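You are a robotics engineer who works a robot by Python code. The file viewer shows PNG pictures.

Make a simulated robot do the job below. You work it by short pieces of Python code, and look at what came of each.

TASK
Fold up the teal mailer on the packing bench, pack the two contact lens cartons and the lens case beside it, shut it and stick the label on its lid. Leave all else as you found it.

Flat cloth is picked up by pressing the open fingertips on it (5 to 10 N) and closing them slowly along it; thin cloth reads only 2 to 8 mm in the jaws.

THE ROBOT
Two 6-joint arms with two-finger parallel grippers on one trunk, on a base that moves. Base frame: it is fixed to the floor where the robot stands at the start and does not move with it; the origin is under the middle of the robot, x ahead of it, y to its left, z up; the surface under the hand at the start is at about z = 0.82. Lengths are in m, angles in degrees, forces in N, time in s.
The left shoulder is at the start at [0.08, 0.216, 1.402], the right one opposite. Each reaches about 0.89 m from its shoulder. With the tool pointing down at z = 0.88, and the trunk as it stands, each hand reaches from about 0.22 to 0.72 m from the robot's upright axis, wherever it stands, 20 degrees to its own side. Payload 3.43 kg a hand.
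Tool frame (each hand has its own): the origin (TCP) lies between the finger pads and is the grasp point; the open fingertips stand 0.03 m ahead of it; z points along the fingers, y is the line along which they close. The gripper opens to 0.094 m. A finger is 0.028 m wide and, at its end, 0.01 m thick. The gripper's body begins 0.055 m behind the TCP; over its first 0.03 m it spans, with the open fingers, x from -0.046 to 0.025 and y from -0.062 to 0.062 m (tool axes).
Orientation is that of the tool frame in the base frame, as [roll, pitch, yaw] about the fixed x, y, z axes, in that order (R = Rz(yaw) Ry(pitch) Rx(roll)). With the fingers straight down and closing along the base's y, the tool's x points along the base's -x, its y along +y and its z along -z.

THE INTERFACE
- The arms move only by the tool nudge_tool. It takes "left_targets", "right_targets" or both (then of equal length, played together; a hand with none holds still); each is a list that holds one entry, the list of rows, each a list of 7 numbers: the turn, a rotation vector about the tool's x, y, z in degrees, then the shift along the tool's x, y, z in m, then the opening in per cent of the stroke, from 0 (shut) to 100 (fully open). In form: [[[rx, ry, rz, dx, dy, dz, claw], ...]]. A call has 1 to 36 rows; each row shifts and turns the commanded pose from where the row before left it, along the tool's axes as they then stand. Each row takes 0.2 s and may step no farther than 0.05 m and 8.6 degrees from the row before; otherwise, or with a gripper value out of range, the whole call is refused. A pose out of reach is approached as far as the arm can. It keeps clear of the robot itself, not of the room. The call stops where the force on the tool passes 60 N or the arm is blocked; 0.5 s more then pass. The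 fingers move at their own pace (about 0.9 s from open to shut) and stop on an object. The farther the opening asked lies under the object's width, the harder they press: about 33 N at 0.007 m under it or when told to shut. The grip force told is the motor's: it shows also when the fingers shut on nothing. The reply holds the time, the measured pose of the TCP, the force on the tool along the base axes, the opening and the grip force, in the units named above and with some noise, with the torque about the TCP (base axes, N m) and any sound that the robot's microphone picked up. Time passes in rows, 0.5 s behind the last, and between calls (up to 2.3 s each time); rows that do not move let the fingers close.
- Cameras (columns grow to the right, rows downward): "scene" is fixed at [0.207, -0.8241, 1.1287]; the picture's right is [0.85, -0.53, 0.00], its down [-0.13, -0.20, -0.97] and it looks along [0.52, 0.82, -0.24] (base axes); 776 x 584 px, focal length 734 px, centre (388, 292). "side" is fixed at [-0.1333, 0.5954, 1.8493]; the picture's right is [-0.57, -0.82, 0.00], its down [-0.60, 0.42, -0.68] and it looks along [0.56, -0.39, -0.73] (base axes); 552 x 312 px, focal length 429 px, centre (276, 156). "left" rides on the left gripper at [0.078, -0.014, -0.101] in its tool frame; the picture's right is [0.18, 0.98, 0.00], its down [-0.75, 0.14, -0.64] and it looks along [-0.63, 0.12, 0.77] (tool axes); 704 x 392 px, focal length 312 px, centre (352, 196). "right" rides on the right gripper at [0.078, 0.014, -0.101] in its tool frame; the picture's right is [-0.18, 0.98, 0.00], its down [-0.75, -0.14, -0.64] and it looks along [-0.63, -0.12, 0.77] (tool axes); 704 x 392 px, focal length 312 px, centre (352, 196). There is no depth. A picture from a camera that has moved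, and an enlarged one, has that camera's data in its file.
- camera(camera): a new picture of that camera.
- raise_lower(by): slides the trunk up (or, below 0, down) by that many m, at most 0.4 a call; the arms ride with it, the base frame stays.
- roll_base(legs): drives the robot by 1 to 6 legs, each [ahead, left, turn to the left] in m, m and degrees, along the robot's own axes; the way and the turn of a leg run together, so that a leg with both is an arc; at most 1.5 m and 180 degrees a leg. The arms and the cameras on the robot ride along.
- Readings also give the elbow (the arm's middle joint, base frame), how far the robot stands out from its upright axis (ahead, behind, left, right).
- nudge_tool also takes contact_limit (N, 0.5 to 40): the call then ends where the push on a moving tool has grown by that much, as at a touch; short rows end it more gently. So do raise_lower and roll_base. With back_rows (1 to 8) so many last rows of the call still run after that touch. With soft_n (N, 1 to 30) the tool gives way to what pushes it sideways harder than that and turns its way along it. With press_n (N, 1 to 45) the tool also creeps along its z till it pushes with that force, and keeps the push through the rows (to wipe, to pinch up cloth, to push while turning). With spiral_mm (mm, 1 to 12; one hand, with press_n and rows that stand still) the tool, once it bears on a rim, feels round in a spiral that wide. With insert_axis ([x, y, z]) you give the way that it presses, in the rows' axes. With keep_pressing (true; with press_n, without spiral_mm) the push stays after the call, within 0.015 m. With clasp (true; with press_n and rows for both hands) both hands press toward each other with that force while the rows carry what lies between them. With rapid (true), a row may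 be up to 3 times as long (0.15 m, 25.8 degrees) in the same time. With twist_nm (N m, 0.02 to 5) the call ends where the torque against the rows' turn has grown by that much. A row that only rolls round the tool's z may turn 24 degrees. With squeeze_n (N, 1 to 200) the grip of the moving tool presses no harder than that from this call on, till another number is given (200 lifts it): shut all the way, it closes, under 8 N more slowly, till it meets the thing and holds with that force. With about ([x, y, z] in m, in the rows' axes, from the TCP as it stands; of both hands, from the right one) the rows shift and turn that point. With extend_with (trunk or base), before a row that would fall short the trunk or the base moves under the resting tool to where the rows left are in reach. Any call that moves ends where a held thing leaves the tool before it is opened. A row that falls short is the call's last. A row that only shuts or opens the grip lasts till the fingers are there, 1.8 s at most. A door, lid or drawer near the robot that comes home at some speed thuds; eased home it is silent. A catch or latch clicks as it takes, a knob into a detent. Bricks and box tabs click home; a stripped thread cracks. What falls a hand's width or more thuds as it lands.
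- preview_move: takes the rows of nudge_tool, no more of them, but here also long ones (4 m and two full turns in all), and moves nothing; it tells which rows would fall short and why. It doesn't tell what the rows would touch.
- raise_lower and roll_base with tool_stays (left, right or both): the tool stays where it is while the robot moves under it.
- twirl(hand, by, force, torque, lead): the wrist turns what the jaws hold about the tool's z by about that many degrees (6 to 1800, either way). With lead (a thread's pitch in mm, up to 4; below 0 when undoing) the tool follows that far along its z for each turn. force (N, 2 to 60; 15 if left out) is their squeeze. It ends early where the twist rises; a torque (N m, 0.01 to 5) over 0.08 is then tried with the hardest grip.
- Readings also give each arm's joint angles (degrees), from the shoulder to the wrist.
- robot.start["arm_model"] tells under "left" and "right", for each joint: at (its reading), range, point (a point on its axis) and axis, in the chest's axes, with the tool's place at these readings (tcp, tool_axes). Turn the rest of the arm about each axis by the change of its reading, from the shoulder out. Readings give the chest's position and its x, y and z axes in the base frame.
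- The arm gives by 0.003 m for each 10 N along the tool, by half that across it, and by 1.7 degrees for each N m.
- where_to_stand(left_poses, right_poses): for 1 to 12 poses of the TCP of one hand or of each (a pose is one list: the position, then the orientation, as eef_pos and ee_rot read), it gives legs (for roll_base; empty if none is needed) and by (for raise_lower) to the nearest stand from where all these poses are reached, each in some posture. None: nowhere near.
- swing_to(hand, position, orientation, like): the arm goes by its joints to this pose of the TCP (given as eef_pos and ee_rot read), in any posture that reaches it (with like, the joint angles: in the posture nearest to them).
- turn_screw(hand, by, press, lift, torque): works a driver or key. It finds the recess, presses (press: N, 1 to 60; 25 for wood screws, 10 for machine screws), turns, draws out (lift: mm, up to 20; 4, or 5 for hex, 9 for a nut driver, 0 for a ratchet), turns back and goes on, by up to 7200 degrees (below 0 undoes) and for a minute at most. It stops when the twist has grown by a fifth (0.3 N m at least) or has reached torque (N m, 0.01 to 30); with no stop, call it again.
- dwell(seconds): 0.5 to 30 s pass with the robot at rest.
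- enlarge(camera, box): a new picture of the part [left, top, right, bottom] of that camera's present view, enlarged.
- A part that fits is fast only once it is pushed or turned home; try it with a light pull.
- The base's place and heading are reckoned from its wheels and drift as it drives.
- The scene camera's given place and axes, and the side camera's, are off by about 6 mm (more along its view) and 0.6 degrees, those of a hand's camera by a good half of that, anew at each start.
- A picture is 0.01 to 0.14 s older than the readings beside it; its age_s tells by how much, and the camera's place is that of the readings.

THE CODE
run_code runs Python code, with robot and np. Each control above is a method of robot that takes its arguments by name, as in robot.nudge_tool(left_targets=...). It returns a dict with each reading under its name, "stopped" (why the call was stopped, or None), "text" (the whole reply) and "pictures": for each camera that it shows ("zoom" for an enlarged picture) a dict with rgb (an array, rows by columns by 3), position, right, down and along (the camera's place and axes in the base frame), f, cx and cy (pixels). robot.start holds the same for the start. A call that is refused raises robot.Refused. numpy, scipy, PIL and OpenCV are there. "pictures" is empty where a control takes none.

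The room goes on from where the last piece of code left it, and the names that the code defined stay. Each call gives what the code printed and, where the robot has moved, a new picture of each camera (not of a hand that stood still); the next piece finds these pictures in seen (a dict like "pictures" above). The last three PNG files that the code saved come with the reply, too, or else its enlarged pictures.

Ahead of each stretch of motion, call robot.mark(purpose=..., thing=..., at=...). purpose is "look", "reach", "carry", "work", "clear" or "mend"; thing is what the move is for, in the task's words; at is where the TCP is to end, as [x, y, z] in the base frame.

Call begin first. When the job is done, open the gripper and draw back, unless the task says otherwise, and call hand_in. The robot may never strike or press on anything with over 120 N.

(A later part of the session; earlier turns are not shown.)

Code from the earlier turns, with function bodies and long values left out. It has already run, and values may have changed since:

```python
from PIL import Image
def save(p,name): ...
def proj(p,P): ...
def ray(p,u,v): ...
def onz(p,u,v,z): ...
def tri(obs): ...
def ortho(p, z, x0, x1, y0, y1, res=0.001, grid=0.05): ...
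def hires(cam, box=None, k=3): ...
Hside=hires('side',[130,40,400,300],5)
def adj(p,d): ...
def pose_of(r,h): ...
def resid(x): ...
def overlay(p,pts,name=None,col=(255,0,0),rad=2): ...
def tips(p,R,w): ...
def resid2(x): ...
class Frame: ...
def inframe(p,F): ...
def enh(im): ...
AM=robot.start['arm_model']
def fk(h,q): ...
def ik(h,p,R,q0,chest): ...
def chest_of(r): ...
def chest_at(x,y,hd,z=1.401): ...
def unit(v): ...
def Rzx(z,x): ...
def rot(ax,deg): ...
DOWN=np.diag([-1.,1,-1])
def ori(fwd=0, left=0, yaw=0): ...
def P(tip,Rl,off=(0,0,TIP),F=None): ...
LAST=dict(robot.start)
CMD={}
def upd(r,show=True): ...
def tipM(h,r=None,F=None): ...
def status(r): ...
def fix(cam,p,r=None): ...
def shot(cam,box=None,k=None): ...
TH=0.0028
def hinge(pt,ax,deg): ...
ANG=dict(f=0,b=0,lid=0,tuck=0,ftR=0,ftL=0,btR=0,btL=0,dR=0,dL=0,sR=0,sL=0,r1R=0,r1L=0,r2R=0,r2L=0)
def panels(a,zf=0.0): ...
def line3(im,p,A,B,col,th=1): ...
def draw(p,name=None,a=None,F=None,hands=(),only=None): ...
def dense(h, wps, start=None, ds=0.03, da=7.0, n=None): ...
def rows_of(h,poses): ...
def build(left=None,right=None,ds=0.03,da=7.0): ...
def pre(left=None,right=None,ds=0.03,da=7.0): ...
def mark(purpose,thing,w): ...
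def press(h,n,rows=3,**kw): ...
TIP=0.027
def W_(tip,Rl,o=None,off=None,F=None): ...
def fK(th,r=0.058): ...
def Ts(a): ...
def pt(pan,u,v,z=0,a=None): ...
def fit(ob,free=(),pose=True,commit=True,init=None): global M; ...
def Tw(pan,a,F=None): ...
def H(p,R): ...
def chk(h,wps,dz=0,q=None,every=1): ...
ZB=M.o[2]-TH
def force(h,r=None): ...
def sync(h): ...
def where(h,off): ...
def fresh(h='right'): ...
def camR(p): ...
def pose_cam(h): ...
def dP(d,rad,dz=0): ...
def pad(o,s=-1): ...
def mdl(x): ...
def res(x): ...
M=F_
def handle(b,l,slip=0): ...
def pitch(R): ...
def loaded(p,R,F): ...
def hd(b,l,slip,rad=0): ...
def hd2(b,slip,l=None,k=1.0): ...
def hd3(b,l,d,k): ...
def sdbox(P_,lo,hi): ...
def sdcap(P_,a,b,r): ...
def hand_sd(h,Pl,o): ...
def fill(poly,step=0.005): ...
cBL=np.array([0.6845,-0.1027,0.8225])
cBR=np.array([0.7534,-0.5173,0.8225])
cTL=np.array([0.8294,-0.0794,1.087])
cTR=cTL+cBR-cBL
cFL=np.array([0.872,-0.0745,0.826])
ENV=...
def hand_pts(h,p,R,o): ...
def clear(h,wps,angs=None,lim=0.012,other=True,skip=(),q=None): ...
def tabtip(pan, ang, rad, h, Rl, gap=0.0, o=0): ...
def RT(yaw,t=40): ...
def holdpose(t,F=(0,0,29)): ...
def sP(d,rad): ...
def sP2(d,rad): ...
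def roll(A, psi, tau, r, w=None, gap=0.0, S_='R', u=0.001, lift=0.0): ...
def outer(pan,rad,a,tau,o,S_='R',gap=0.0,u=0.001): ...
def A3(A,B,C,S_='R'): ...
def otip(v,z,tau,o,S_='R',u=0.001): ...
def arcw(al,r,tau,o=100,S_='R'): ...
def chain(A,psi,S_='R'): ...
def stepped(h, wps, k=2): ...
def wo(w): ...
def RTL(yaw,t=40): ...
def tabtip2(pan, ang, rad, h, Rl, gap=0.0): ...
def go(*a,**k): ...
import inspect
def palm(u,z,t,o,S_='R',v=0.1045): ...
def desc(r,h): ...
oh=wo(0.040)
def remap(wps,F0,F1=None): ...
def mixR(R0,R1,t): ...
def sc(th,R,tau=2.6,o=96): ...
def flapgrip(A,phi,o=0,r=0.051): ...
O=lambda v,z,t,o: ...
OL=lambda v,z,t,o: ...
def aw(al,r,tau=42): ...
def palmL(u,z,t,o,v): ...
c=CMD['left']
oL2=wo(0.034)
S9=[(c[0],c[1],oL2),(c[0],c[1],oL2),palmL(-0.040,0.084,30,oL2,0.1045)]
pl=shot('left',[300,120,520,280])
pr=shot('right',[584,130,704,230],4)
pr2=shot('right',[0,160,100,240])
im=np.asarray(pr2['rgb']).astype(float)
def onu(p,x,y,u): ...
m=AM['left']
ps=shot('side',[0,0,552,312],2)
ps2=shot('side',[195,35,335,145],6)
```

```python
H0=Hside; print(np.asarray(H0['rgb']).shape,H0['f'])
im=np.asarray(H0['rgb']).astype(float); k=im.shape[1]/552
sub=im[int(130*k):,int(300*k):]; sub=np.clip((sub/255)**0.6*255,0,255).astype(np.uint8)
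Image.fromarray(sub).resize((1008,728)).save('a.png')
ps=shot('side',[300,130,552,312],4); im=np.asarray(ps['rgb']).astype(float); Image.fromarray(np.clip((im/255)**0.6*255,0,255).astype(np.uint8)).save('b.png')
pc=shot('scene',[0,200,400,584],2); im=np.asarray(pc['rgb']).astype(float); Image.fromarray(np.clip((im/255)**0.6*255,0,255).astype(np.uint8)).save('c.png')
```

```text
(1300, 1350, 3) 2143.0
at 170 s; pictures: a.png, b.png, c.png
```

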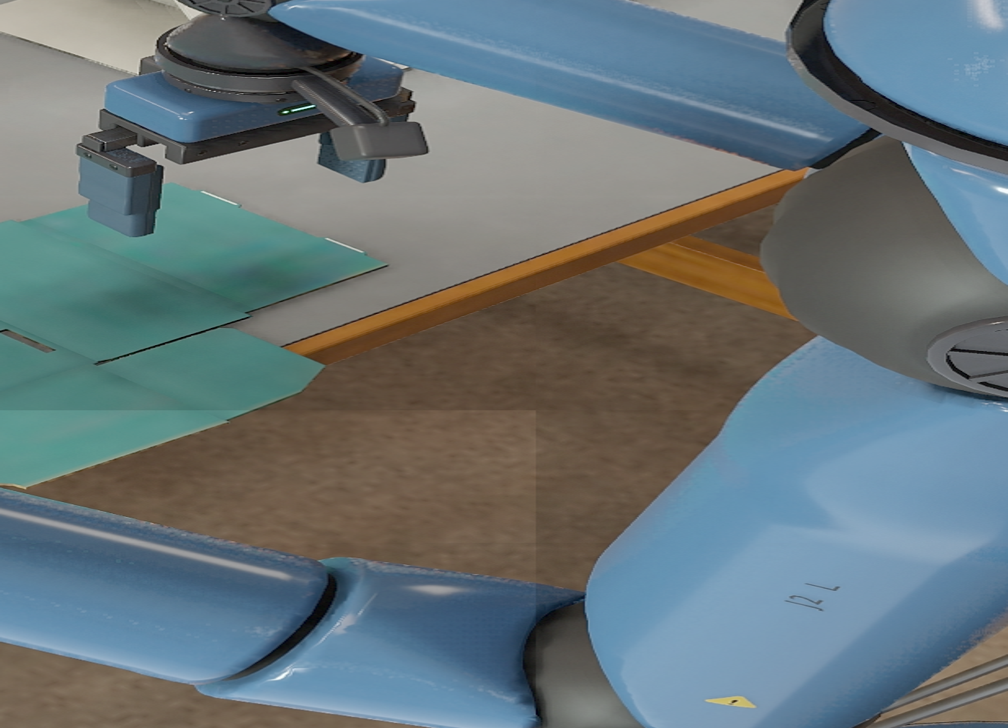

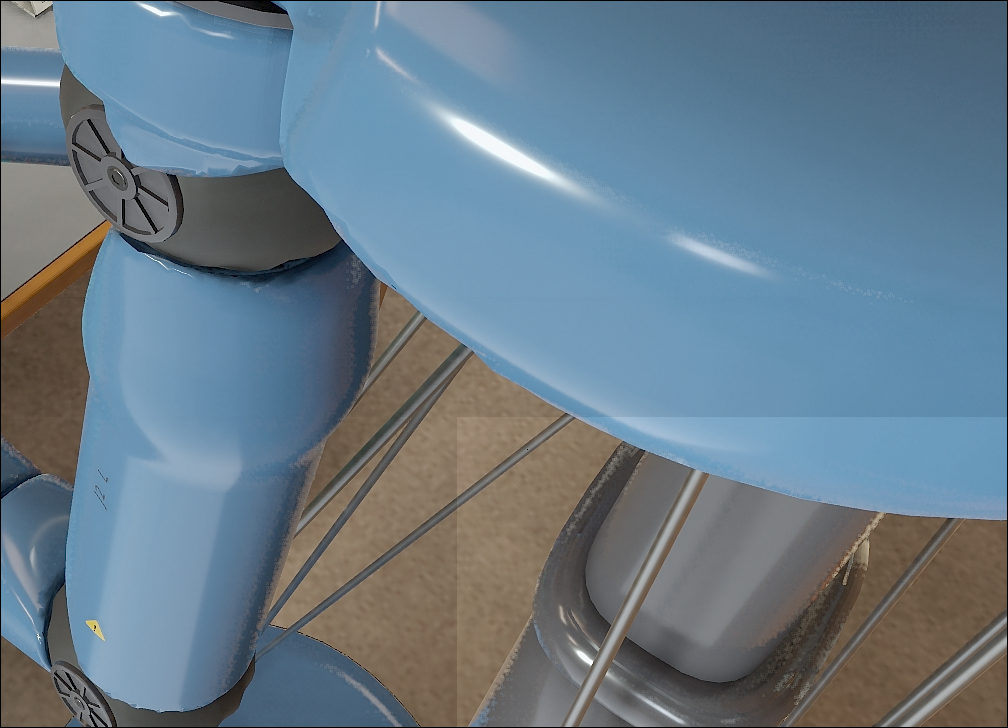

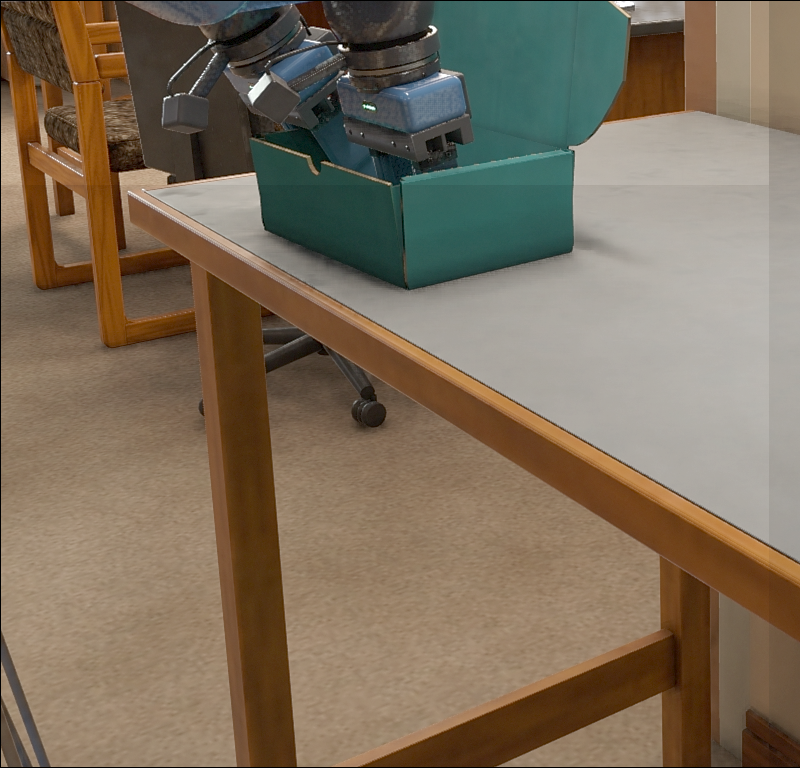

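```python
pp_=shot('side',[255,55,295,85]); save(pp_,'a.png')
pg=shot('scene',[480,440,660,525]); save(pg,'b.png')
pcs=shot('side',[252,114,282,136]); save(pcs,'c.png')
print(pp_['f'],pg['f'],pcs['f'])
```

```text
4457.5 3162.9 6078.4
at 170 s; pictures: a.png, b.png, c.png
```

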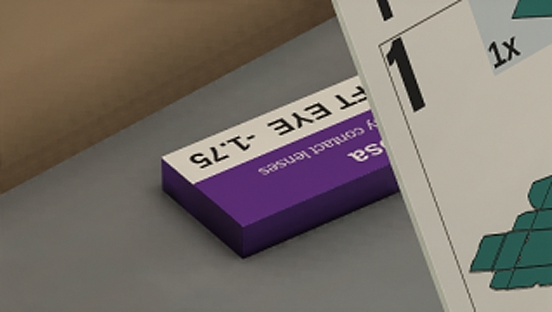

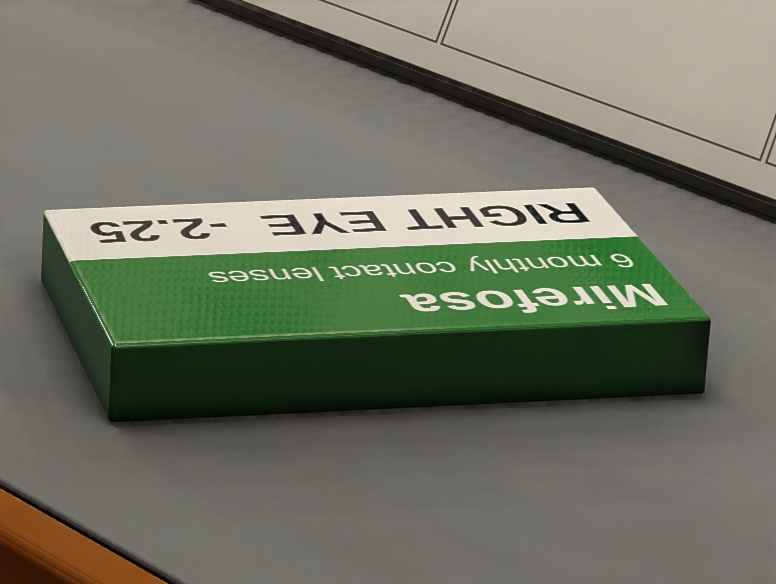

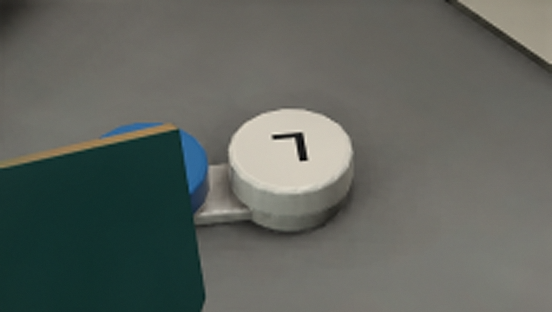

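```python
def hgt(p,b,t):
    B_=onz(p,*b,ZB); zs=np.arange(0.005,0.03,0.0002); e=[np.linalg.norm(proj(p,B_+[0,0,z])[0]-t) for z in zs]; return B_,zs[int(np.argmin(e))]
print('purple',hgt(pp_,(244,259),(243,226)))
zt=ZB+0.0155
Pc=[onz(pp_,*q,zt) for q in[(243,226),(162,156),(386,167),(358,77)]]; print(np.round(Pc,4))
print('green',hgt(pg,(111,421),(112,345)),hgt(pg,(705,392),(711,318)))
Gc=[onz(pg,*q,zt) for q in[(112,345),(711,318),(594,187),(45,210)]]; print(np.round(Gc,4),[round(np.linalg.norm(Gc[i]-Gc[i-1]),4) for i in range(4)])
print('caseL',onz(pcs,291,150,0.8385))
d=Pc[2]-Pc[0]; d2=Pc[3]-Pc[1]; print(np.degrees(np.arctan2(d[1],d[0])),np.degrees(np.arctan2(d2[1],d2[0])),np.linalg.norm(Pc[1]-Pc[0]))
print('back edge',onz(pp_,0,195,ZB),onz(pp_,335,12,ZB))
print(cBL,cBR,cTL,cTR,cFL)
```

```text
purple (array([ 1.01392717, -0.17370484,  0.82252036]), np.float64(0.015399999999999983))
[[ 1.0139 -0.1733  0.838 ]
 [ 1.0687 -0.1727  0.838 ]
 [ 1.0141 -0.2398  0.838 ]
 [ 1.0692 -0.2653  0.838 ]]
green (array([ 0.56597816, -0.4230555 ,  0.82252036]), np.float64(0.015399999999999983)) (array([ 0.66885888, -0.47334446,  0.82252036]), np.float64(0.015399999999999983))
[[ 0.5656 -0.4228  0.838 ]
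 [ 0.6685 -0.4734  0.838 ]
 [ 0.6922 -0.4245  0.838 ]
 [ 0.5896 -0.3743  0.838 ]] [np.float64(0.0541), np.float64(0.1147), np.float64(0.0544), np.float64(0.1142)]
caseL [ 0.79062078 -0.00658465  0.8385    ]
-89.80148275170625 -89.71172705738799 0.05480381550505833
back edge [ 1.10114657 -0.11861257  0.82252036] [ 1.13026991 -0.29700849  0.82252036]
[ 0.6845 -0.1027  0.8225] [ 0.7534 -0.5173  0.8225] [ 0.8294 -0.0794  1.087 ] [ 0.8983 -0.494   1.087 ] [ 0.872  -0.0745  0.826 ]
at 170 s; pictures: none, as the robot has not moved
```

```python
PC=np.array([1.0415,-0.2303,ZB+0.0078])
wa=np.array([1.1011,-0.1186]); wb=np.array([1.1303,-0.297]); wd=(wa-wb)/np.linalg.norm(wa-wb); wn=np.array([-wd[1],wd[0]])  # toward the room
print(wd,wn)
ENV['wall']=np.array([[*(wa+wd*s),z] for s in np.arange(-0.3,0.4,0.012) for z in np.arange(0.825,1.25,0.012)])
ea=np.array([0.385,0.535]); eb=np.array([0.55,-0.5]); ed=(ea-eb)/np.linalg.norm(ea-eb); en=np.array([-ed[1],ed[0]])
def Dedge(xy): return (np.asarray(xy)[:2]-ea)@en
print('now',Dedge([0.096,0.064]))
def gR(az,tau,roll=0,camlow=True):
    # hand leans toward azimuth az by tau; camera on the low side (or the high side)
    return rot([0,0,1],az-180)@rot([1,0,0],roll)@rot([0,1,0],-tau)@DOWN@(np.eye(3) if camlow else rot([0,0,1],180))
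def envd(h,p,R,o,q,ch,E):
    q,e,pts=ik(h,p,R,q,ch); out={}
    for n,Pw in E.items():
        d=hand_sd(h,(Pw-p)@R,o); d['fore']=sdcap(Pw,pts[3],pts[5],0.055); d['upper']=sdcap(Pw,pts[1],pts[3],0.07)
        k=min(d,key=lambda k:d[k].min()); out[n]=(k,round(d[k].min()*1000))
    return q,e,out
def mailer_pts(a=None): return np.vstack([M.w(fill(pl_)) for n,pl_ in panels(a or ANG,-TH/2).items() if not n.startswith('slot')])
ANG.update(sL=90,r1L=84,r2L=96,sR=90,r1R=82,r2R=98)
E=dict(ENV,mailer=mailer_pts()); E.pop('case')
for az,tau,roll in[(100,30,-4),(100,30,4),(105,35,0),(105,45,0)]:
    R=gR(az,tau,roll); print(az,tau,roll,np.round(R[:,2],2),np.round(R[:,1],2))
```

```text
[-0.16152775  0.98686817] [-0.98686817 -0.16152775]
now 0.3595467138079249
100 30 -4 [ 0.03 -0.5  -0.86] [ 0.98  0.17 -0.07]
100 30 4 [ 0.15 -0.48 -0.86] [0.98 0.17 0.07]
105 35 0 [ 0.15 -0.55 -0.82] [0.97 0.26 0.  ]
105 45 0 [ 0.18 -0.68 -0.71] [0.97 0.26 0.  ]
at 170 s; pictures: none, as the robot has not moved
```

```python
def gpose(az,tau,roll,along,z=0.003,o=80):
    R=gR(az,tau,roll); tip=np.array([PC[0],PC[1]+along,ZB+z+0.014*np.sin(np.radians(tau))]); return tip-R@[0,0,TIP],R,o
res_=[]
Es={k:v[::2] for k,v in E.items()}
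for az,tau,roll in[(100,25,4),(100,35,4),(108,35,3)]:
    p,R,o=gpose(az,tau,roll,0.015)
    for hd in(-30,-45,-60):
      for D in(0.25,0.28):
        for y in(-0.1,-0.03,0.04,0.11):
            x=(D+ea@en-y*en[1])/en[0]
            for cz in(1.2,1.3,1.4):
                ch=chest_at(x,y,hd,cz); q,e,pts=ik('left',p,R,[20,45,0,50,0,-70,0],ch)
                if e>1e-3: continue
                q,e,out=envd('left',p,R,o,q,ch,Es)
                res_.append((min(v[1] for k,v in out.items() if k!='wall'),az,tau,roll,hd,D,round(x,3),y,cz,np.round(q).astype(int).tolist(),out))
res_.sort(key=lambda t:-t[0])
print(len(res_))
for t in res_[:25]: print(t)
```

```text
95
(16, 108, 35, 3, -45, 0.25, np.float64(0.2), 0.11, 1.2, [18, 62, 0, 28, 25, -64, -52], {'card': ('fore', 18), 'disp': ('cam', 48), 'wall': ('fing', 26), 'mailer': ('upper', 16)})
(12, 100, 35, 4, -60, 0.28, np.float64(0.169), 0.11, 1.2, [39, 61, 0, 29, 29, -70, -65], {'card': ('fore', 12), 'disp': ('cam', 47), 'wall': ('fing', 24), 'mailer': ('upper', 30)})
(10, 100, 35, 4, -60, 0.25, np.float64(0.211), 0.04, 1.2, [44, 44, 0, 64, 29, -87, -61], {'card': ('fore', 10), 'disp': ('cam', 47), 'wall': ('fing', 24), 'mailer': ('upper', 23)})
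(9, 108, 35, 3, -60, 0.28, np.float64(0.169), 0.11, 1.2, [38, 56, 0, 39, 26, -71, -54], {'card': ('fore', 9), 'disp': ('cam', 48), 'wall': ('fing', 26), 'mailer': ('upper', 12)})
(8, 100, 35, 4, -30, 0.25, np.float64(0.222), -0.03, 1.2, [11, 56, 0, 40, 29, -76, -65], {'card': ('fore', 8), 'disp': ('cam', 47), 'wall': ('fing', 24), 'mailer': ('upper', 23)})
(7, 100, 35, 4, -45, 0.28, np.float64(0.18), 0.04, 1.2, [25, 62, 0, 27, 30, -70, -67], {'card': ('fore', 7), 'disp': ('cam', 47), 'wall': ('fing', 24), 'mailer': ('upper', 39)})
(6, 108, 35, 3, -60, 0.25, np.float64(0.211), 0.04, 1.2, [43, 41, 0, 68, 26, -86, -52], {'card': ('fore', 6), 'disp': ('cam', 48), 'wall': ('fing', 26), 'mailer': ('upper', 25)})
(5, 100, 35, 4, -45, 0.25, np.float64(0.222), -0.03, 1.2, [30, 44, 0, 62, 30, -87, -63], {'card': ('fore', 5), 'disp': ('cam', 47), 'wall': ('fing', 24), 'mailer': ('upper', 32)})
(5, 100, 35, 4, -60, 0.25, np.float64(0.2), 0.11, 1.3, [38, 59, 0, 15, 33, -56, -74], {'card': ('fore', 5), 'disp': ('cam', 47), 'wall': ('fing', 24), 'mailer': ('upper', 90)})
(5, 108, 35, 3, -30, 0.25, np.float64(0.222), -0.03, 1.2, [11, 52, 0, 48, 26, -76, -55], {'card': ('fore', 5), 'disp': ('cam', 48), 'wall': ('fing', 26), 'mailer': ('upper', 17)})
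(5, 108, 35, 3, -45, 0.28, np.float64(0.18), 0.04, 1.2, [24, 57, 0, 38, 26, -71, -56], {'card': ('fore', 5), 'disp': ('cam', 48), 'wall': ('fing', 26), 'mailer': ('upper', 20)})
(3, 100, 35, 4, -45, 0.25, np.float64(0.211), 0.04, 1.2, [24, 52, 0, 48, 28, -79, -61], {'card': ('fore', 19), 'disp': ('cam', 47), 'wall': ('fing', 24), 'mailer': ('upper', 3)})
(2, 100, 35, 4, -60, 0.28, np.float64(0.18), 0.04, 1.2, [45, 50, 0, 51, 30, -82, -65], {'card': ('fore', 2), 'disp': ('cam', 47), 'wall': ('fing', 24), 'mailer': ('upper', 32)})
(2, 108, 35, 3, -60, 0.25, np.float64(0.2), 0.11, 1.3, [37, 50, 0, 33, 28, -60, -59], {'card': ('fore', 2), 'disp': ('cam', 48), 'wall': ('fing', 26), 'mailer': ('upper', 62)})
(1, 108, 35, 3, -45, 0.25, np.float64(0.222), -0.03, 1.2, [29, 42, 0, 67, 27, -86, -54], {'card': ('fore', 1), 'disp': ('cam', 48), 'wall': ('fing', 26), 'mailer': ('upper', 34)})
(-1, 108, 35, 3, -45, 0.25, np.float64(0.211), 0.04, 1.2, [23, 49, 0, 54, 25, -78, -51], {'card': ('fore', 14), 'disp': ('cam', 48), 'wall': ('fing', 26), 'mailer': ('upper', -1)})
(-1, 108, 35, 3, -60, 0.28, np.float64(0.18), 0.04, 1.2, [44, 47, 0, 57, 27, -82, -55], {'card': ('fore', -1), 'disp': ('cam', 48), 'wall': ('fing', 26), 'mailer': ('upper', 32)})
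(-2, 108, 35, 3, -45, 0.25, np.float64(0.211), 0.04, 1.3, [23, 51, 0, 32, 29, -60, -61], {'card': ('fore', -2), 'disp': ('cam', 48), 'wall': ('fing', 26), 'mailer': ('upper', 68)})
(-3, 100, 35, 4, -45, 0.28, np.float64(0.192), -0.03, 1.2, [31, 51, 0, 50, 30, -82, -66], {'card': ('fore', -3), 'disp': ('cam', 47), 'wall': ('fing', 24), 'mailer': ('upper', 41)})
(-4, 100, 25, 4, -60, 0.25, np.float64(0.2), 0.11, 1.2, [35, 57, 0, 41, 18, -81, -56], {'card': ('fore', -4), 'disp': ('cam', 63), 'wall': ('fing', 25), 'mailer': ('upper', 24)})
(-4, 100, 35, 4, -60, 0.25, np.float64(0.211), 0.04, 1.3, [44, 43, 0, 47, 31, -72, -70], {'card': ('fore', -4), 'disp': ('cam', 47), 'wall': ('fing', 24), 'mailer': ('upper', 57)})
(-4, 100, 35, 4, -60, 0.25, np.float64(0.2), 0.11, 1.2, [38, 51, 0, 49, 28, -78, -59], {'card': ('fore', 23), 'disp': ('cam', 47), 'wall': ('fing', 24), 'mailer': ('upper', -4)})
(-6, 100, 35, 4, -30, 0.25, np.float64(0.233), -0.1, 1.2, [17, 48, 0, 56, 31, -86, -66], {'card': ('fore', -6), 'disp': ('cam', 47), 'wall': ('fing', 24), 'mailer': ('upper', 48)})
(-6, 108, 35, 3, -45, 0.28, np.float64(0.192), -0.03, 1.2, [30, 48, 0, 56, 28, -82, -57], {'card': ('fore', -6), 'disp': ('cam', 48), 'wall': ('fing', 26), 'mailer': ('upper', 40)})
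(-7, 108, 35, 3, -30, 0.28, np.float64(0.192), -0.03, 1.2, [11, 63, 0, 25, 28, -66, -61], {'card': ('fore', -7), 'disp': ('cam', 48), 'wall': ('fing', 26), 'mailer': ('upper', 51)})
at 170 s; pictures: none, as the robot has not moved
```

```python
import time as _t
def gpose(az,tau,roll,along,camlow=True,z=0.003,o=80):
    R=gR(az,tau,roll,camlow); tip=np.array([PC[0],PC[1]+along,ZB+z+0.014*np.sin(np.radians(tau))]); return tip-R@[0,0,TIP],R,o
def armd(pts,E):
    return {n:round(1000*min(sdcap(Pw,pts[3],pts[5],0.055).min(),sdcap(Pw,pts[1],pts[3],0.07).min())) for n,Pw in E.items()}
t0=_t.time(); res_=[]
for az,tau,roll,cl in[(102,42,3,True),(108,42,2,True),(102,52,3,False),(108,55,2,False),(112,60,2,False)]:
    p,R,o=gpose(az,tau,roll,0.025,cl)
    hd_={n:round(1000*min(v.min() for v in hand_sd('left',(Pw-p)@R,o).values())) for n,Pw in E.items()}
    print(az,tau,cl,hd_,'low',round((hand_pts('left',p,R,o)[:,2]-ZB)[np.linalg.norm(hand_pts('left',p,R,o)-p,axis=1)>0.06].min()*1000),'wrist',np.round(p-R[:,2]*0.205,3))
    best=[]
    for hd in(-15,-30,-45):
      for D in(0.25,0.28):
        for y in(-0.12,-0.07,-0.02,0.03,0.08):
            x=(D+ea@en-y*en[1])/en[0]
            for cz in(1.2,1.26,1.32):
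                ch=chest_at(x,y,hd,cz); q,e,pts=ik('left',p,R,[20,45,0,50,30,-70,-50 if cl else 120],ch)
                if e>1e-3: continue
                out=armd(pts,Es); out.pop('wall')
                best.append((min(out.values()),hd,D,round(float(x),3),y,cz,np.round(q).astype(int).tolist(),out))
    best.sort(key=lambda t:-t[0])
    for b_ in best[:7]: print('   ',b_)
print(_t.time()-t0)
```

```text
102 42 True {'card': 94, 'disp': 32, 'wall': 23, 'mailer': 322} low 30 wrist [ 1.    -0.055  1.007]
    (37, -45, 0.25, 0.204, 0.08, 1.26, [24, 57, 0, 25, 39, -59, -71], {'card': 37, 'disp': 71, 'mailer': 39})
    (24, -30, 0.25, 0.22, -0.02, 1.26, [13, 56, 0, 26, 40, -63, -75], {'card': 24, 'disp': 72, 'mailer': 51})
    (23, -30, 0.25, 0.212, 0.03, 1.2, [9, 63, 0, 22, 37, -63, -69], {'card': 38, 'disp': 70, 'mailer': 23})
    (22, -45, 0.25, 0.22, -0.02, 1.26, [32, 41, 0, 55, 37, -76, -69], {'card': 22, 'disp': 57, 'mailer': 23})
    (20, -45, 0.25, 0.212, 0.03, 1.32, [28, 54, 0, 19, 43, -55, -82], {'card': 20, 'disp': 72, 'mailer': 88})
    (20, -45, 0.28, 0.19, -0.02, 1.2, [33, 49, 0, 51, 37, -80, -67], {'card': 22, 'disp': 49, 'mailer': 20})
    (19, -45, 0.28, 0.182, 0.03, 1.26, [28, 62, 0, 14, 42, -58, -80], {'card': 19, 'disp': 72, 'mailer': 79})
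108 42 True {'card': 92, 'disp': 33, 'wall': 25, 'mailer': 313} low 31 wrist [ 0.988 -0.06   1.007]
    (22, -30, 0.25, 0.22, -0.02, 1.26, [12, 51, 0, 37, 36, -64, -65], {'card': 22, 'disp': 69, 'mailer': 27})
    (21, -30, 0.28, 0.19, -0.02, 1.2, [13, 60, 0, 29, 36, -66, -64], {'card': 22, 'disp': 68, 'mailer': 21})
    (20, -45, 0.28, 0.182, 0.03, 1.26, [28, 53, 0, 32, 37, -62, -67], {'card': 20, 'disp': 71, 'mailer': 37})
    (19, -30, 0.25, 0.228, -0.07, 1.2, [17, 45, 0, 59, 35, -79, -59], {'card': 21, 'disp': 42, 'mailer': 19})
    (19, -45, 0.25, 0.212, 0.03, 1.32, [27, 47, 0, 33, 39, -57, -70], {'card': 19, 'disp': 72, 'mailer': 58})
    (19, -45, 0.28, 0.19, -0.02, 1.2, [32, 46, 0, 56, 35, -79, -59], {'card': 19, 'disp': 45, 'mailer': 21})
    (18, -15, 0.25, 0.228, -0.07, 1.2, [-1, 61, 0, 26, 37, -65, -66], {'card': 18, 'disp': 69, 'mailer': 31})
102 52 False {'card': 93, 'disp': 35, 'wall': 23, 'mailer': 308} low 41 wrist [ 0.996 -0.028  0.979]
    (35, -30, 0.28, 0.19, -0.02, 1.2, [16, 67, 0, 9, 54, -59, 92], {'card': 42, 'disp': 35, 'mailer': 47})
    (33, -30, 0.25, 0.22, -0.02, 1.26, [16, 54, 0, 25, 52, -61, 96], {'card': 46, 'disp': 35, 'mailer': 33})
    (33, -45, 0.25, 0.22, -0.02, 1.32, [35, 43, 0, 36, 53, -64, 92], {'card': 33, 'disp': 35, 'mailer': 48})
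    (27, -45, 0.28, 0.19, -0.02, 1.26, [35, 48, 0, 37, 51, -68, 97], {'card': 35, 'disp': 35, 'mailer': 27})
    (26, -45, 0.25, 0.228, -0.07, 1.26, [39, 36, 0, 59, 49, -78, 103], {'card': 26, 'disp': 30, 'mailer': 35})
    (24, -30, 0.28, 0.206, -0.12, 1.2, [25, 49, 0, 46, 49, -78, 102], {'card': 24, 'disp': 30, 'mailer': 37})
    (23, -30, 0.25, 0.236, -0.12, 1.26, [25, 41, 0, 49, 50, -75, 99], {'card': 23, 'disp': 35, 'mailer': 39})
108 55 False {'card': 88, 'disp': 24, 'wall': 25, 'mailer': 292} low 36 wrist [ 0.978 -0.026  0.97 ]
    (24, -15, 0.25, 0.236, -0.12, 1.26, [6, 54, 0, 22, 57, -60, 93], {'card': 29, 'disp': 24, 'mailer': 49})
    (24, -30, 0.25, 0.228, -0.07, 1.32, [20, 47, 0, 25, 59, -56, 89], {'card': 31, 'disp': 24, 'mailer': 63})
    (24, -30, 0.28, 0.198, -0.07, 1.26, [20, 52, 0, 28, 56, -60, 96], {'card': 33, 'disp': 24, 'mailer': 35})
    (24, -45, 0.25, 0.22, -0.02, 1.32, [34, 38, 0, 43, 55, -60, 98], {'card': 36, 'disp': 24, 'mailer': 27})
    (24, -45, 0.25, 0.212, 0.03, 1.32, [30, 44, 0, 31, 57, -53, 95], {'card': 46, 'disp': 24, 'mailer': 37})
    (24, -45, 0.28, 0.198, -0.07, 1.26, [40, 39, 0, 52, 52, -71, 103], {'card': 24, 'disp': 24, 'mailer': 36})
    (23, -30, 0.25, 0.236, -0.12, 1.26, [25, 37, 0, 55, 52, -71, 104], {'card': 26, 'disp': 23, 'mailer': 35})
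112 60 False {'card': 81, 'disp': 5, 'wall': 26, 'mailer': 277} low 27 wrist [ 0.962 -0.021  0.954]
    (6, -15, 0.25, 0.236, -0.12, 1.26, [7, 48, 0, 32, 61, -58, 95], {'card': 36, 'disp': 6, 'mailer': 25})
    (6, -15, 0.28, 0.206, -0.12, 1.2, [7, 55, 0, 29, 59, -60, 99], {'card': 37, 'disp': 6, 'mailer': 19})
    (6, -30, 0.25, 0.236, -0.12, 1.32, [25, 37, 0, 42, 62, -60, 92], {'card': 25, 'disp': 6, 'mailer': 45})
    (6, -30, 0.25, 0.228, -0.07, 1.32, [20, 42, 0, 32, 64, -54, 89], {'card': 37, 'disp': 6, 'mailer': 39})
    (6, -30, 0.28, 0.206, -0.12, 1.26, [25, 41, 0, 44, 58, -64, 99], {'card': 27, 'disp': 6, 'mailer': 35})
    (6, -30, 0.28, 0.198, -0.07, 1.26, [21, 46, 0, 36, 60, -58, 97], {'card': 40, 'disp': 6, 'mailer': 16})
    (6, -45, 0.25, 0.236, -0.12, 1.32, [45, 28, 0, 57, 60, -68, 95], {'card': 11, 'disp': 6, 'mailer': 63})
6.488212823867798
at 170 s; pictures: none, as the robot has not moved
```

```python
CMD['left']=pose_of(LAST,'left')
def Wb(tip,R,o=None): return (np.asarray(tip,float)-R@[0,0,TIP],R,o)
def hR(yaw,tilt=0,left=0): return rot([0,0,1],yaw)@rot([0,1,0],-tilt)@rot([1,0,0],left)@DOWN
def rel(a,l,z,B=None):
    x,y,hd=B or LAST['robot x, y, heading']; c,s=np.cos(np.radians(hd)),np.sin(np.radians(hd)); return np.array([x+a*c-l*s,y+a*s+l*c,z])
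print(tipM('left')*1000, np.round(M.l(rel(0.5,0.27,1.16)),3))
LP=[W_([-0.002,0.106,0.06],ori(30,0),oL2),W_([-0.02,0.11,0.11],ori(33,0),oL2),W_([-0.02,0.15,0.22],ori(45,0),60),Wb(rel(0.50,0.26,1.16),hR(14.9,55),80)]
clear('left',LP,lim=0.02)
RP=[W_([-0.008,-0.046,0.03],ori(10,0),oh),W_([-0.005,-0.055,0.075],ori(8,0),10),W_([0,-0.080,0.092],ori(4,0),0),W_([0,-0.100,0.088],ori(0,0),0),W_([0,-0.1005,0.080],ori(0,0),0)]
clear('right',RP,lim=0.02,other=False)
pre(LP,RP,ds=0.04)
```

```text
[ 18.36897349 107.28942864  21.14425191] [0.022 0.208 0.335]
0 q [ -9 -12   0 107  -4 -66   8]  low 60 fing-ftL 15, fing-btL 17, fing-sL 15, fing-r1L 12, fing-r2L 12
1 q [ -9 -16   0 119  -4 -70   8]  low 110 
2 q [  1 -19   0 136   1 -72  -1]  low 217 
3 q [ 11  -7   0 143   9 -82  -8]  low 320 
0 q [-34  10   0  83  -6 -85  35]  low 35 
1 q [-32  11   0  90  -4 -94  33]  low 80 
2 q [ -28   12    0   92   -2 -101   28]  low 98 
3 q [ -25   13    0   90    0 -103   26]  low 95 fing-sR 14, fing-r1R 13, fing-r2R 13
4 q [ -24   13    0   89    0 -102   25]  low 87 fing-ftR 16, fing-btR 16, fing-sR 6, fing-r1R 5, fing-r2R 5
11 rows: every row is in reach
at 170 s; pictures: scene, side
```

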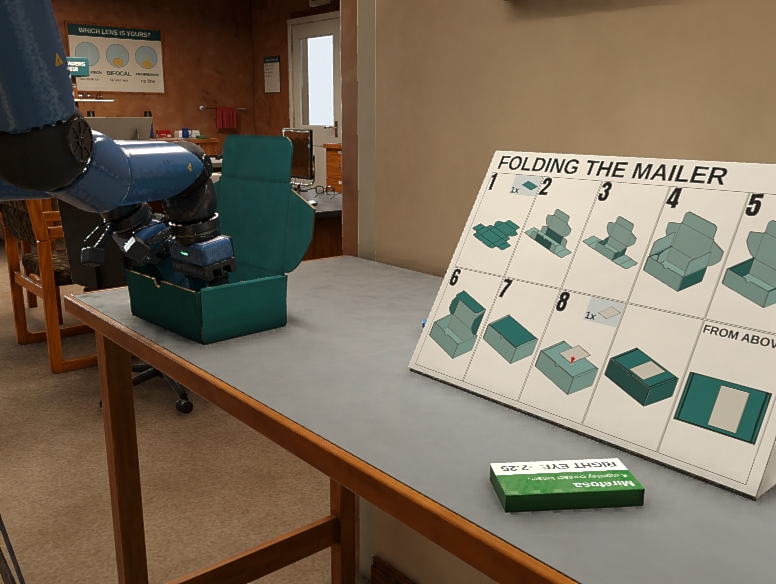

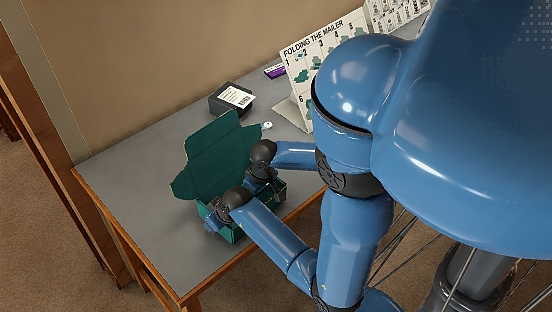

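```python
sync('right')
LP[-1]=Wb(rel(0.53,0.27,1.16),hR(14.9,55),80)
mark('clear','mailer',RP[-2])
r=go(LP,RP[:-1],ds=0.04,allow=True)
CMD['right']=pose_of(LAST,'right'); CMD['left']=pose_of(LAST,'left')
pr=shot('right'); draw(pr,'a.png')
p2=shot('scene',[60,120,340,360],3); draw(p2,'b.png')
ps=shot('side',[150,100,330,280],4); draw(ps,'c.png')
```

```text
left err mm [ 1.7 -1.4  0.6] deg 0.4
right err mm [-1.1 -1.3 -2.3] deg 0.5
t 173.7 stopped: None
  left tipM [ 54.  206.7 335.3] rot [-179.4, 55.0, -164.7] F(M) [-0.  -0.1 -1.1] w 0.0752 g 0.0 q [ 12  -3   0 139  10 -82  -8]
  right tipM [  -1.1 -101.3   85.7] rot [-179.9, 0.1, -165.7] F(M) [-0.1 -1.3 -0.6] w 0.0001 g 25.9 q [ -25   12    0   91    0 -103   25]
  >> left joints allow a turn about the tool's z of: [160.0, -180.0] | right joints allow a turn about the tool's z of: [140.0, -190.0]
at 174 s; pictures: scene, right, left, side, a.png, b.png, c.png
```

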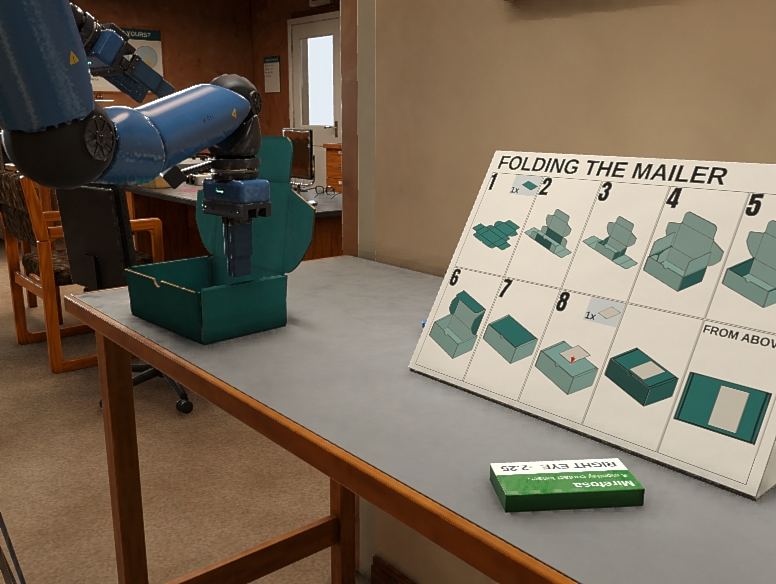

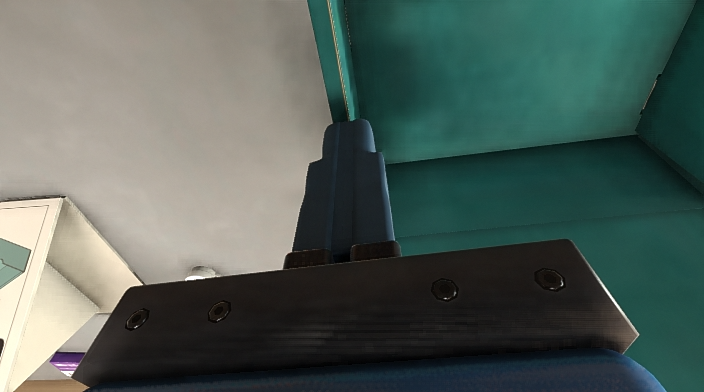

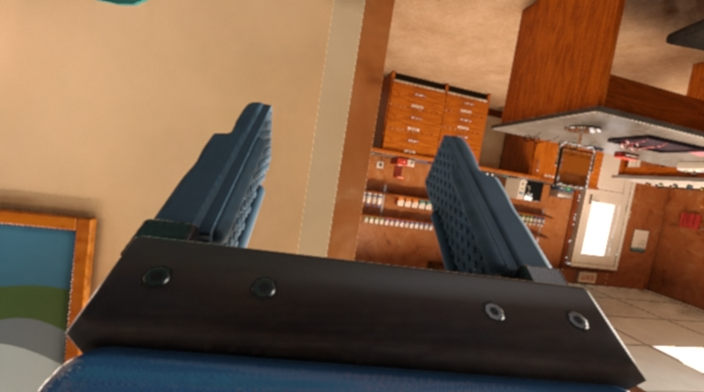

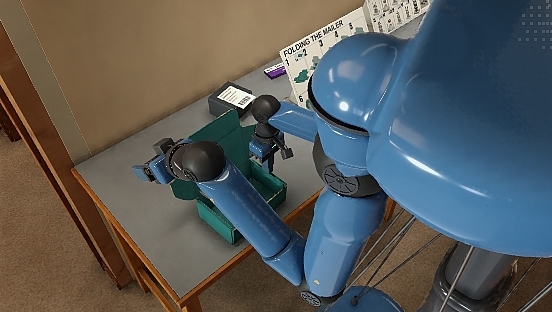

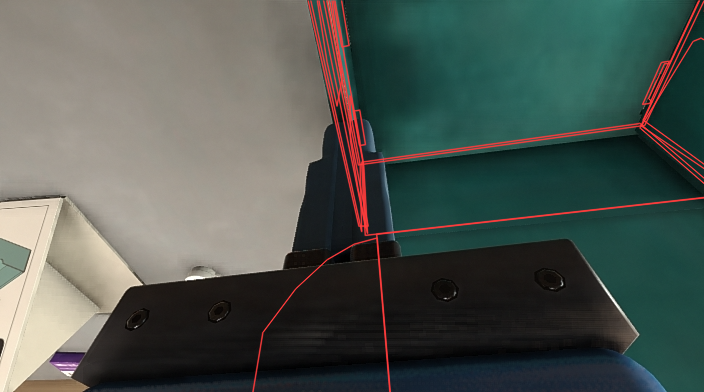

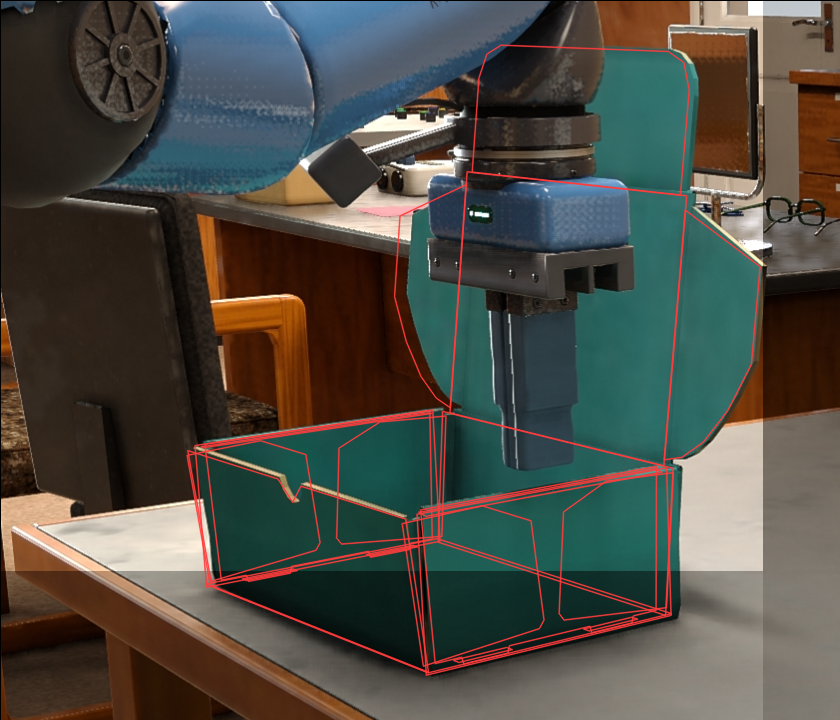

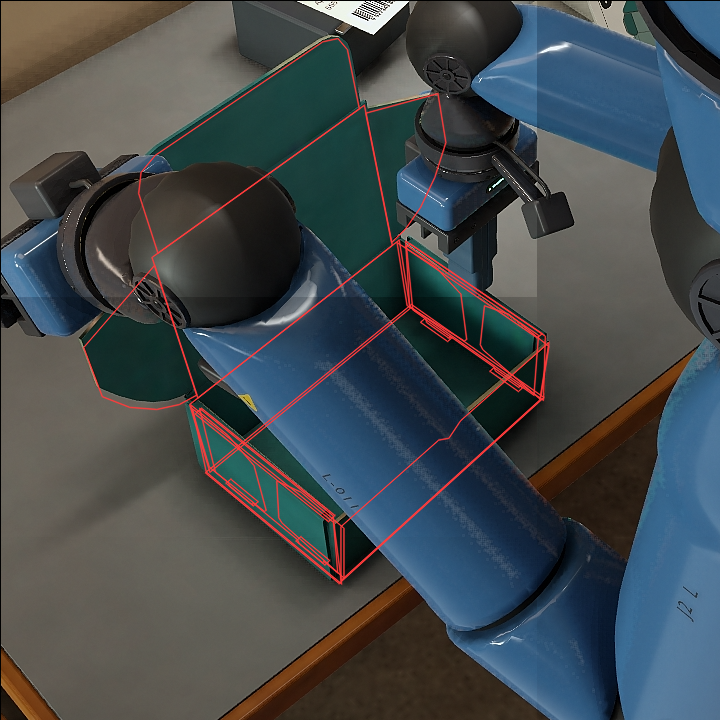

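```python
w=W_([-0.001,-0.1013,0.079],ori(0,0),0)
mark('work','mailer right side wall',w)
pz0=shot('scene',[185,262,300,350])
r=go(None,[w])
r=press('right',42,rows=6)
pz=shot('scene',[185,262,300,350]); 
Image.fromarray(np.vstack([np.asarray(pz0['rgb'])[40:260],np.asarray(pz['rgb'])[40:260]]).astype(np.uint8)).save('a.png')
print(r['right_ft_torque'])
```

```text
right err mm [0.2 0.6 0.9] deg 0.3
t 174.2 stopped: None
  left tipM [ 53.4 204.7 335.2] rot [-179.4, 55.0, -164.7] F(M) [ 0.1 -0.5  0.4] w 0.0752 g 0.0 q [ 11  -3   0 139  10 -82  -8]
  right tipM [  -0.7 -100.8   79.9] rot [-179.7, 0.1, -166.3] F(M) [-0.1  0.4  0.7] w 0.0001 g 25.7 q [ -25   12    0   90    0 -102   26]
  >> right joints allow a turn about the tool's z of: [140.0, -190.0]
t 175.6 stopped: None
  left tipM [ 48.6 203.5 335.9] rot [-179.6, 55.2, -164.9] F(M) [ 0.1 -0.  -0.1] w 0.0752 g 0.1 q [ 11  -3   0 139  10 -82  -8]
  right tipM [ -0.4 -99.9  75.1] rot [-179.9, 0.4, -166.2] F(M) [-5.2 -2.4 41.4] w 0.0001 g 25.9 q [ -24   12    0   88    0 -101   26]
  >> right joints allow a turn about the tool's z of: [140.0, -190.0]
[-0.25, 0.3, 0.06]
at 176 s; pictures: scene, right, left, side, a.png
```

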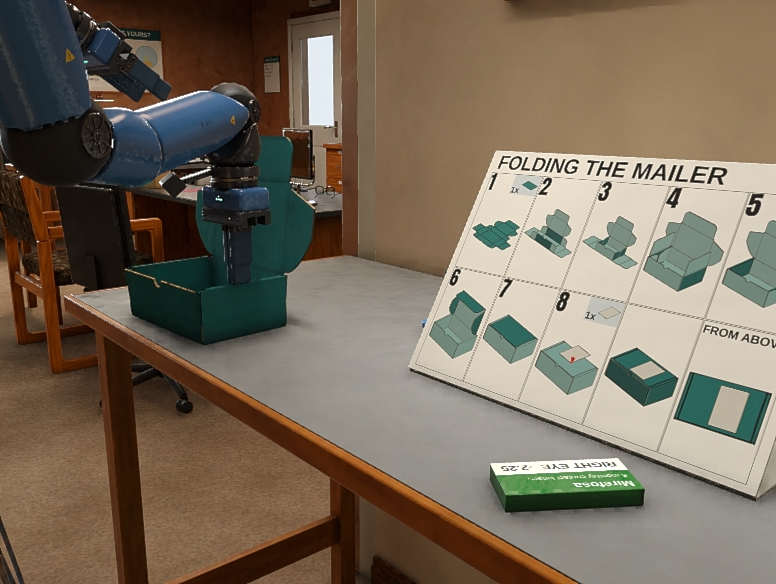

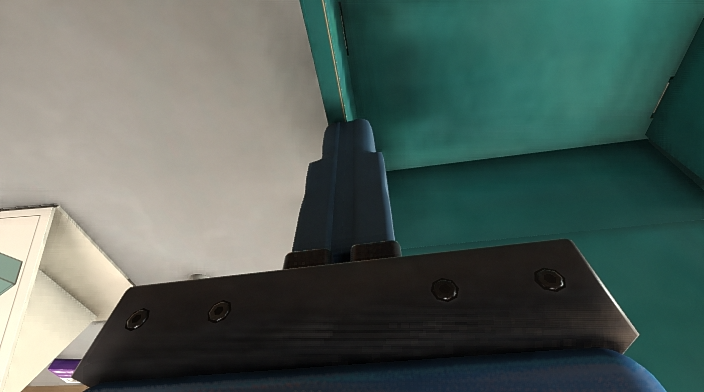

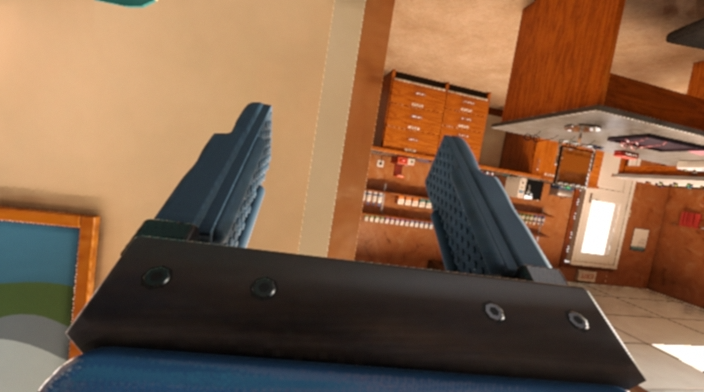

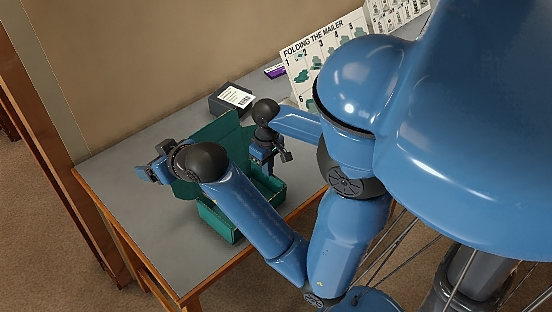

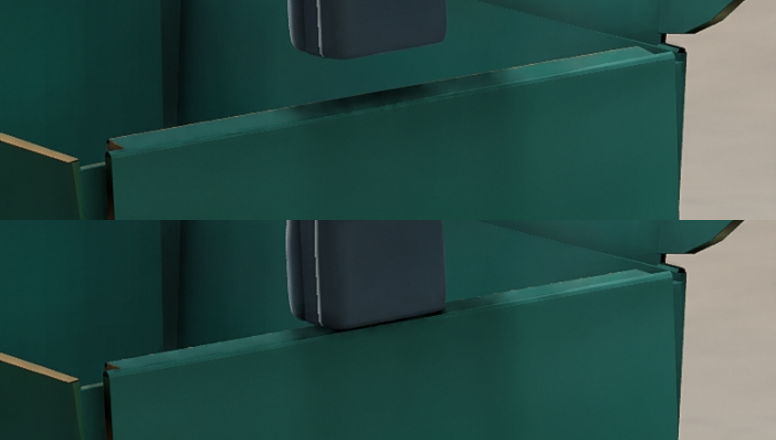

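```python
GC=np.mean(Gc,0); dG=(Gc[1]-Gc[0])+(Gc[2]-Gc[3]); yG=np.degrees(np.arctan2(dG[1],dG[0])); print(GC,yG)
Rg=hR(yG)
RG=[W_([-0.001,-0.101,0.100],ori(0,0),0),Wb([0.565,0.05,0.935],hR(8),30),Wb([0.605,-0.33,0.905],hR(-20),80),Wb([GC[0]-0.003,GC[1]+0.008,0.872],Rg,80),Wb([GC[0],GC[1],0.846],Rg,80)]
clear('right',RG,lim=0.03)
mark('reach','green contact lens carton',Wb([GC[0],GC[1],ZB+0.003],Rg))
r=go(None,RG,ds=0.045)
pr=shot('right'); im=draw(pr,None,hands=['right'],only=['none'])
for i in range(4): line3(im,pr,Gc[i],Gc[i-1],(255,0,0))
Image.fromarray(im).save('a.png')
print(pose_of(LAST,'right')[0]+pose_of(LAST,'right')[1]@[0,0,TIP])
```

```text
[ 0.62898496 -0.42374076  0.83802036] -26.143193896128547
0 q [ -24   13    0   92    0 -105   25]  low 107 fing-sR 26, fing-r1R 25, fing-r2R 25
1 q [ -12    6    0  103    0 -109   19]  low 116 
2 q [  43   13    0   89    0 -102   -8]  low 86 
3 q [ 51  23   0  67   0 -91 -10]  low 53 
4 q [ 51  26   0  59   0 -85 -10]  low 27 
right err mm [-4.1 -1.4 -1.9] deg 0.4
t 179.5 stopped: None
  left tipM [ 53.7 206.2 334.3] rot [-179.5, 55.0, -164.8] F(M) [-0.6  0.5  0.1] w 0.0752 g 0.1 q [ 12  -3   0 139  10 -82  -8]
  right tipM [ -75.5 -673.5   18.8] rot [-179.9, -0.3, 153.7] F(M) [-0.8 -0.2 -0.1] w 0.0751 g 0.0 q [ 52  25   0  60   0 -86 -11]
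  >> right joints allow a turn about the tool's z of: [180.0, -160.0]
[ 0.62515238 -0.42607961  0.84410041]
at 179 s; pictures: scene, right, left, side, a.png
```

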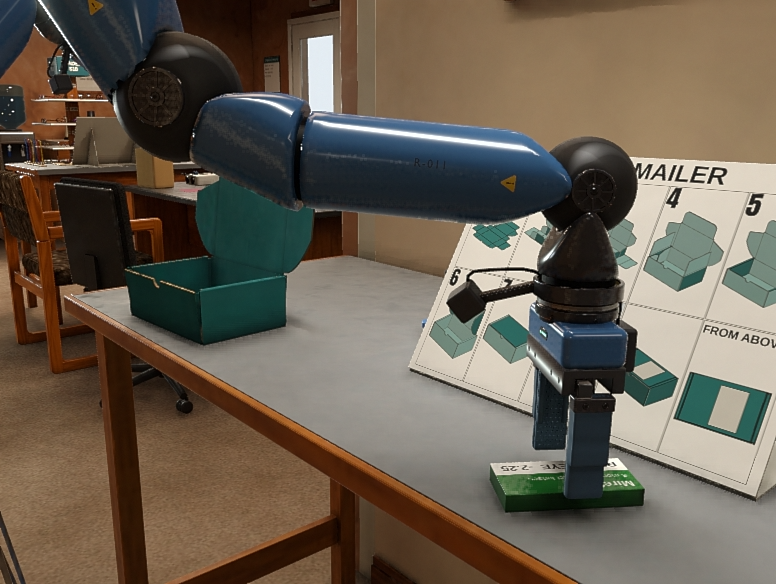

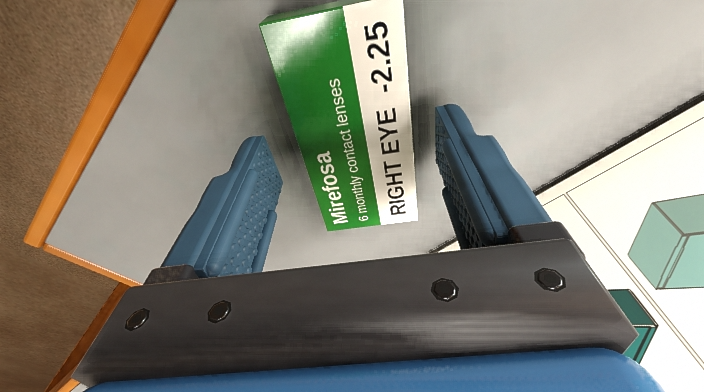

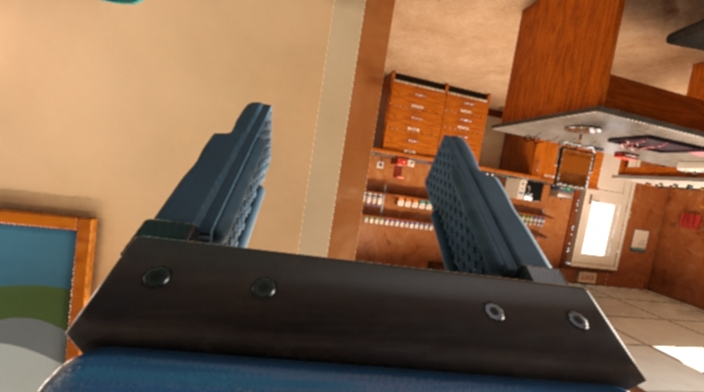

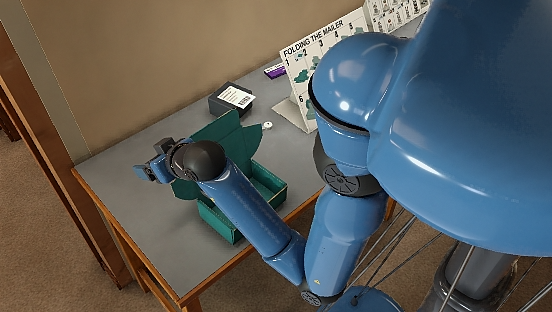

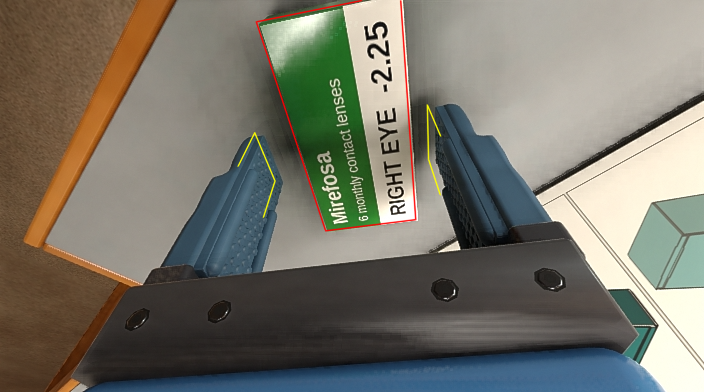

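```python
pc_,Rc_=pose_cam('right'); print(pc_+Rc_@[0,0,TIP])
CMD['right']=(pc_,Rc_)
wg=Wb([GC[0],GC[1],ZB+0.003],Rg,80)
r=go(None,[wg,(wg[0],wg[1],45)],ds=0.012,squeeze_n=12)
p2=shot('scene',[110,125,330,355],4); draw(p2,'a.png',only=['base','f','b','sR','lid','dR','dL','tuck'])
ps=shot('side',[185,100,305,255],5); draw(ps,'b.png',only=['base','f','b','sR','sL','lid','dR','dL','tuck'])
```

```text
[ 0.62828296 -0.42366904  0.8439082 ]
right err mm [-2.5  0.1 -0.5] deg 0.2
t 182.6 stopped: None
  left tipM [ 53.5 206.3 334.3] rot [-179.5, 55.0, -164.8] F(M) [-0.4 -0.9  0.4] w 0.0752 g 0.0 q [ 11  -3   0 139  10 -82  -8]
  right tipM [ -73.8 -672.1   -0.3] rot [-179.8, 0.0, 153.8] F(M) [-1.6  0.9  2.1] w 0.0539 g 9.6 q [ 52  26   0  56   0 -81 -11]
  >> right joints allow a turn about the tool's z of: [180.0, -160.0]
at 183 s; pictures: scene, right, side, a.png, b.png
```

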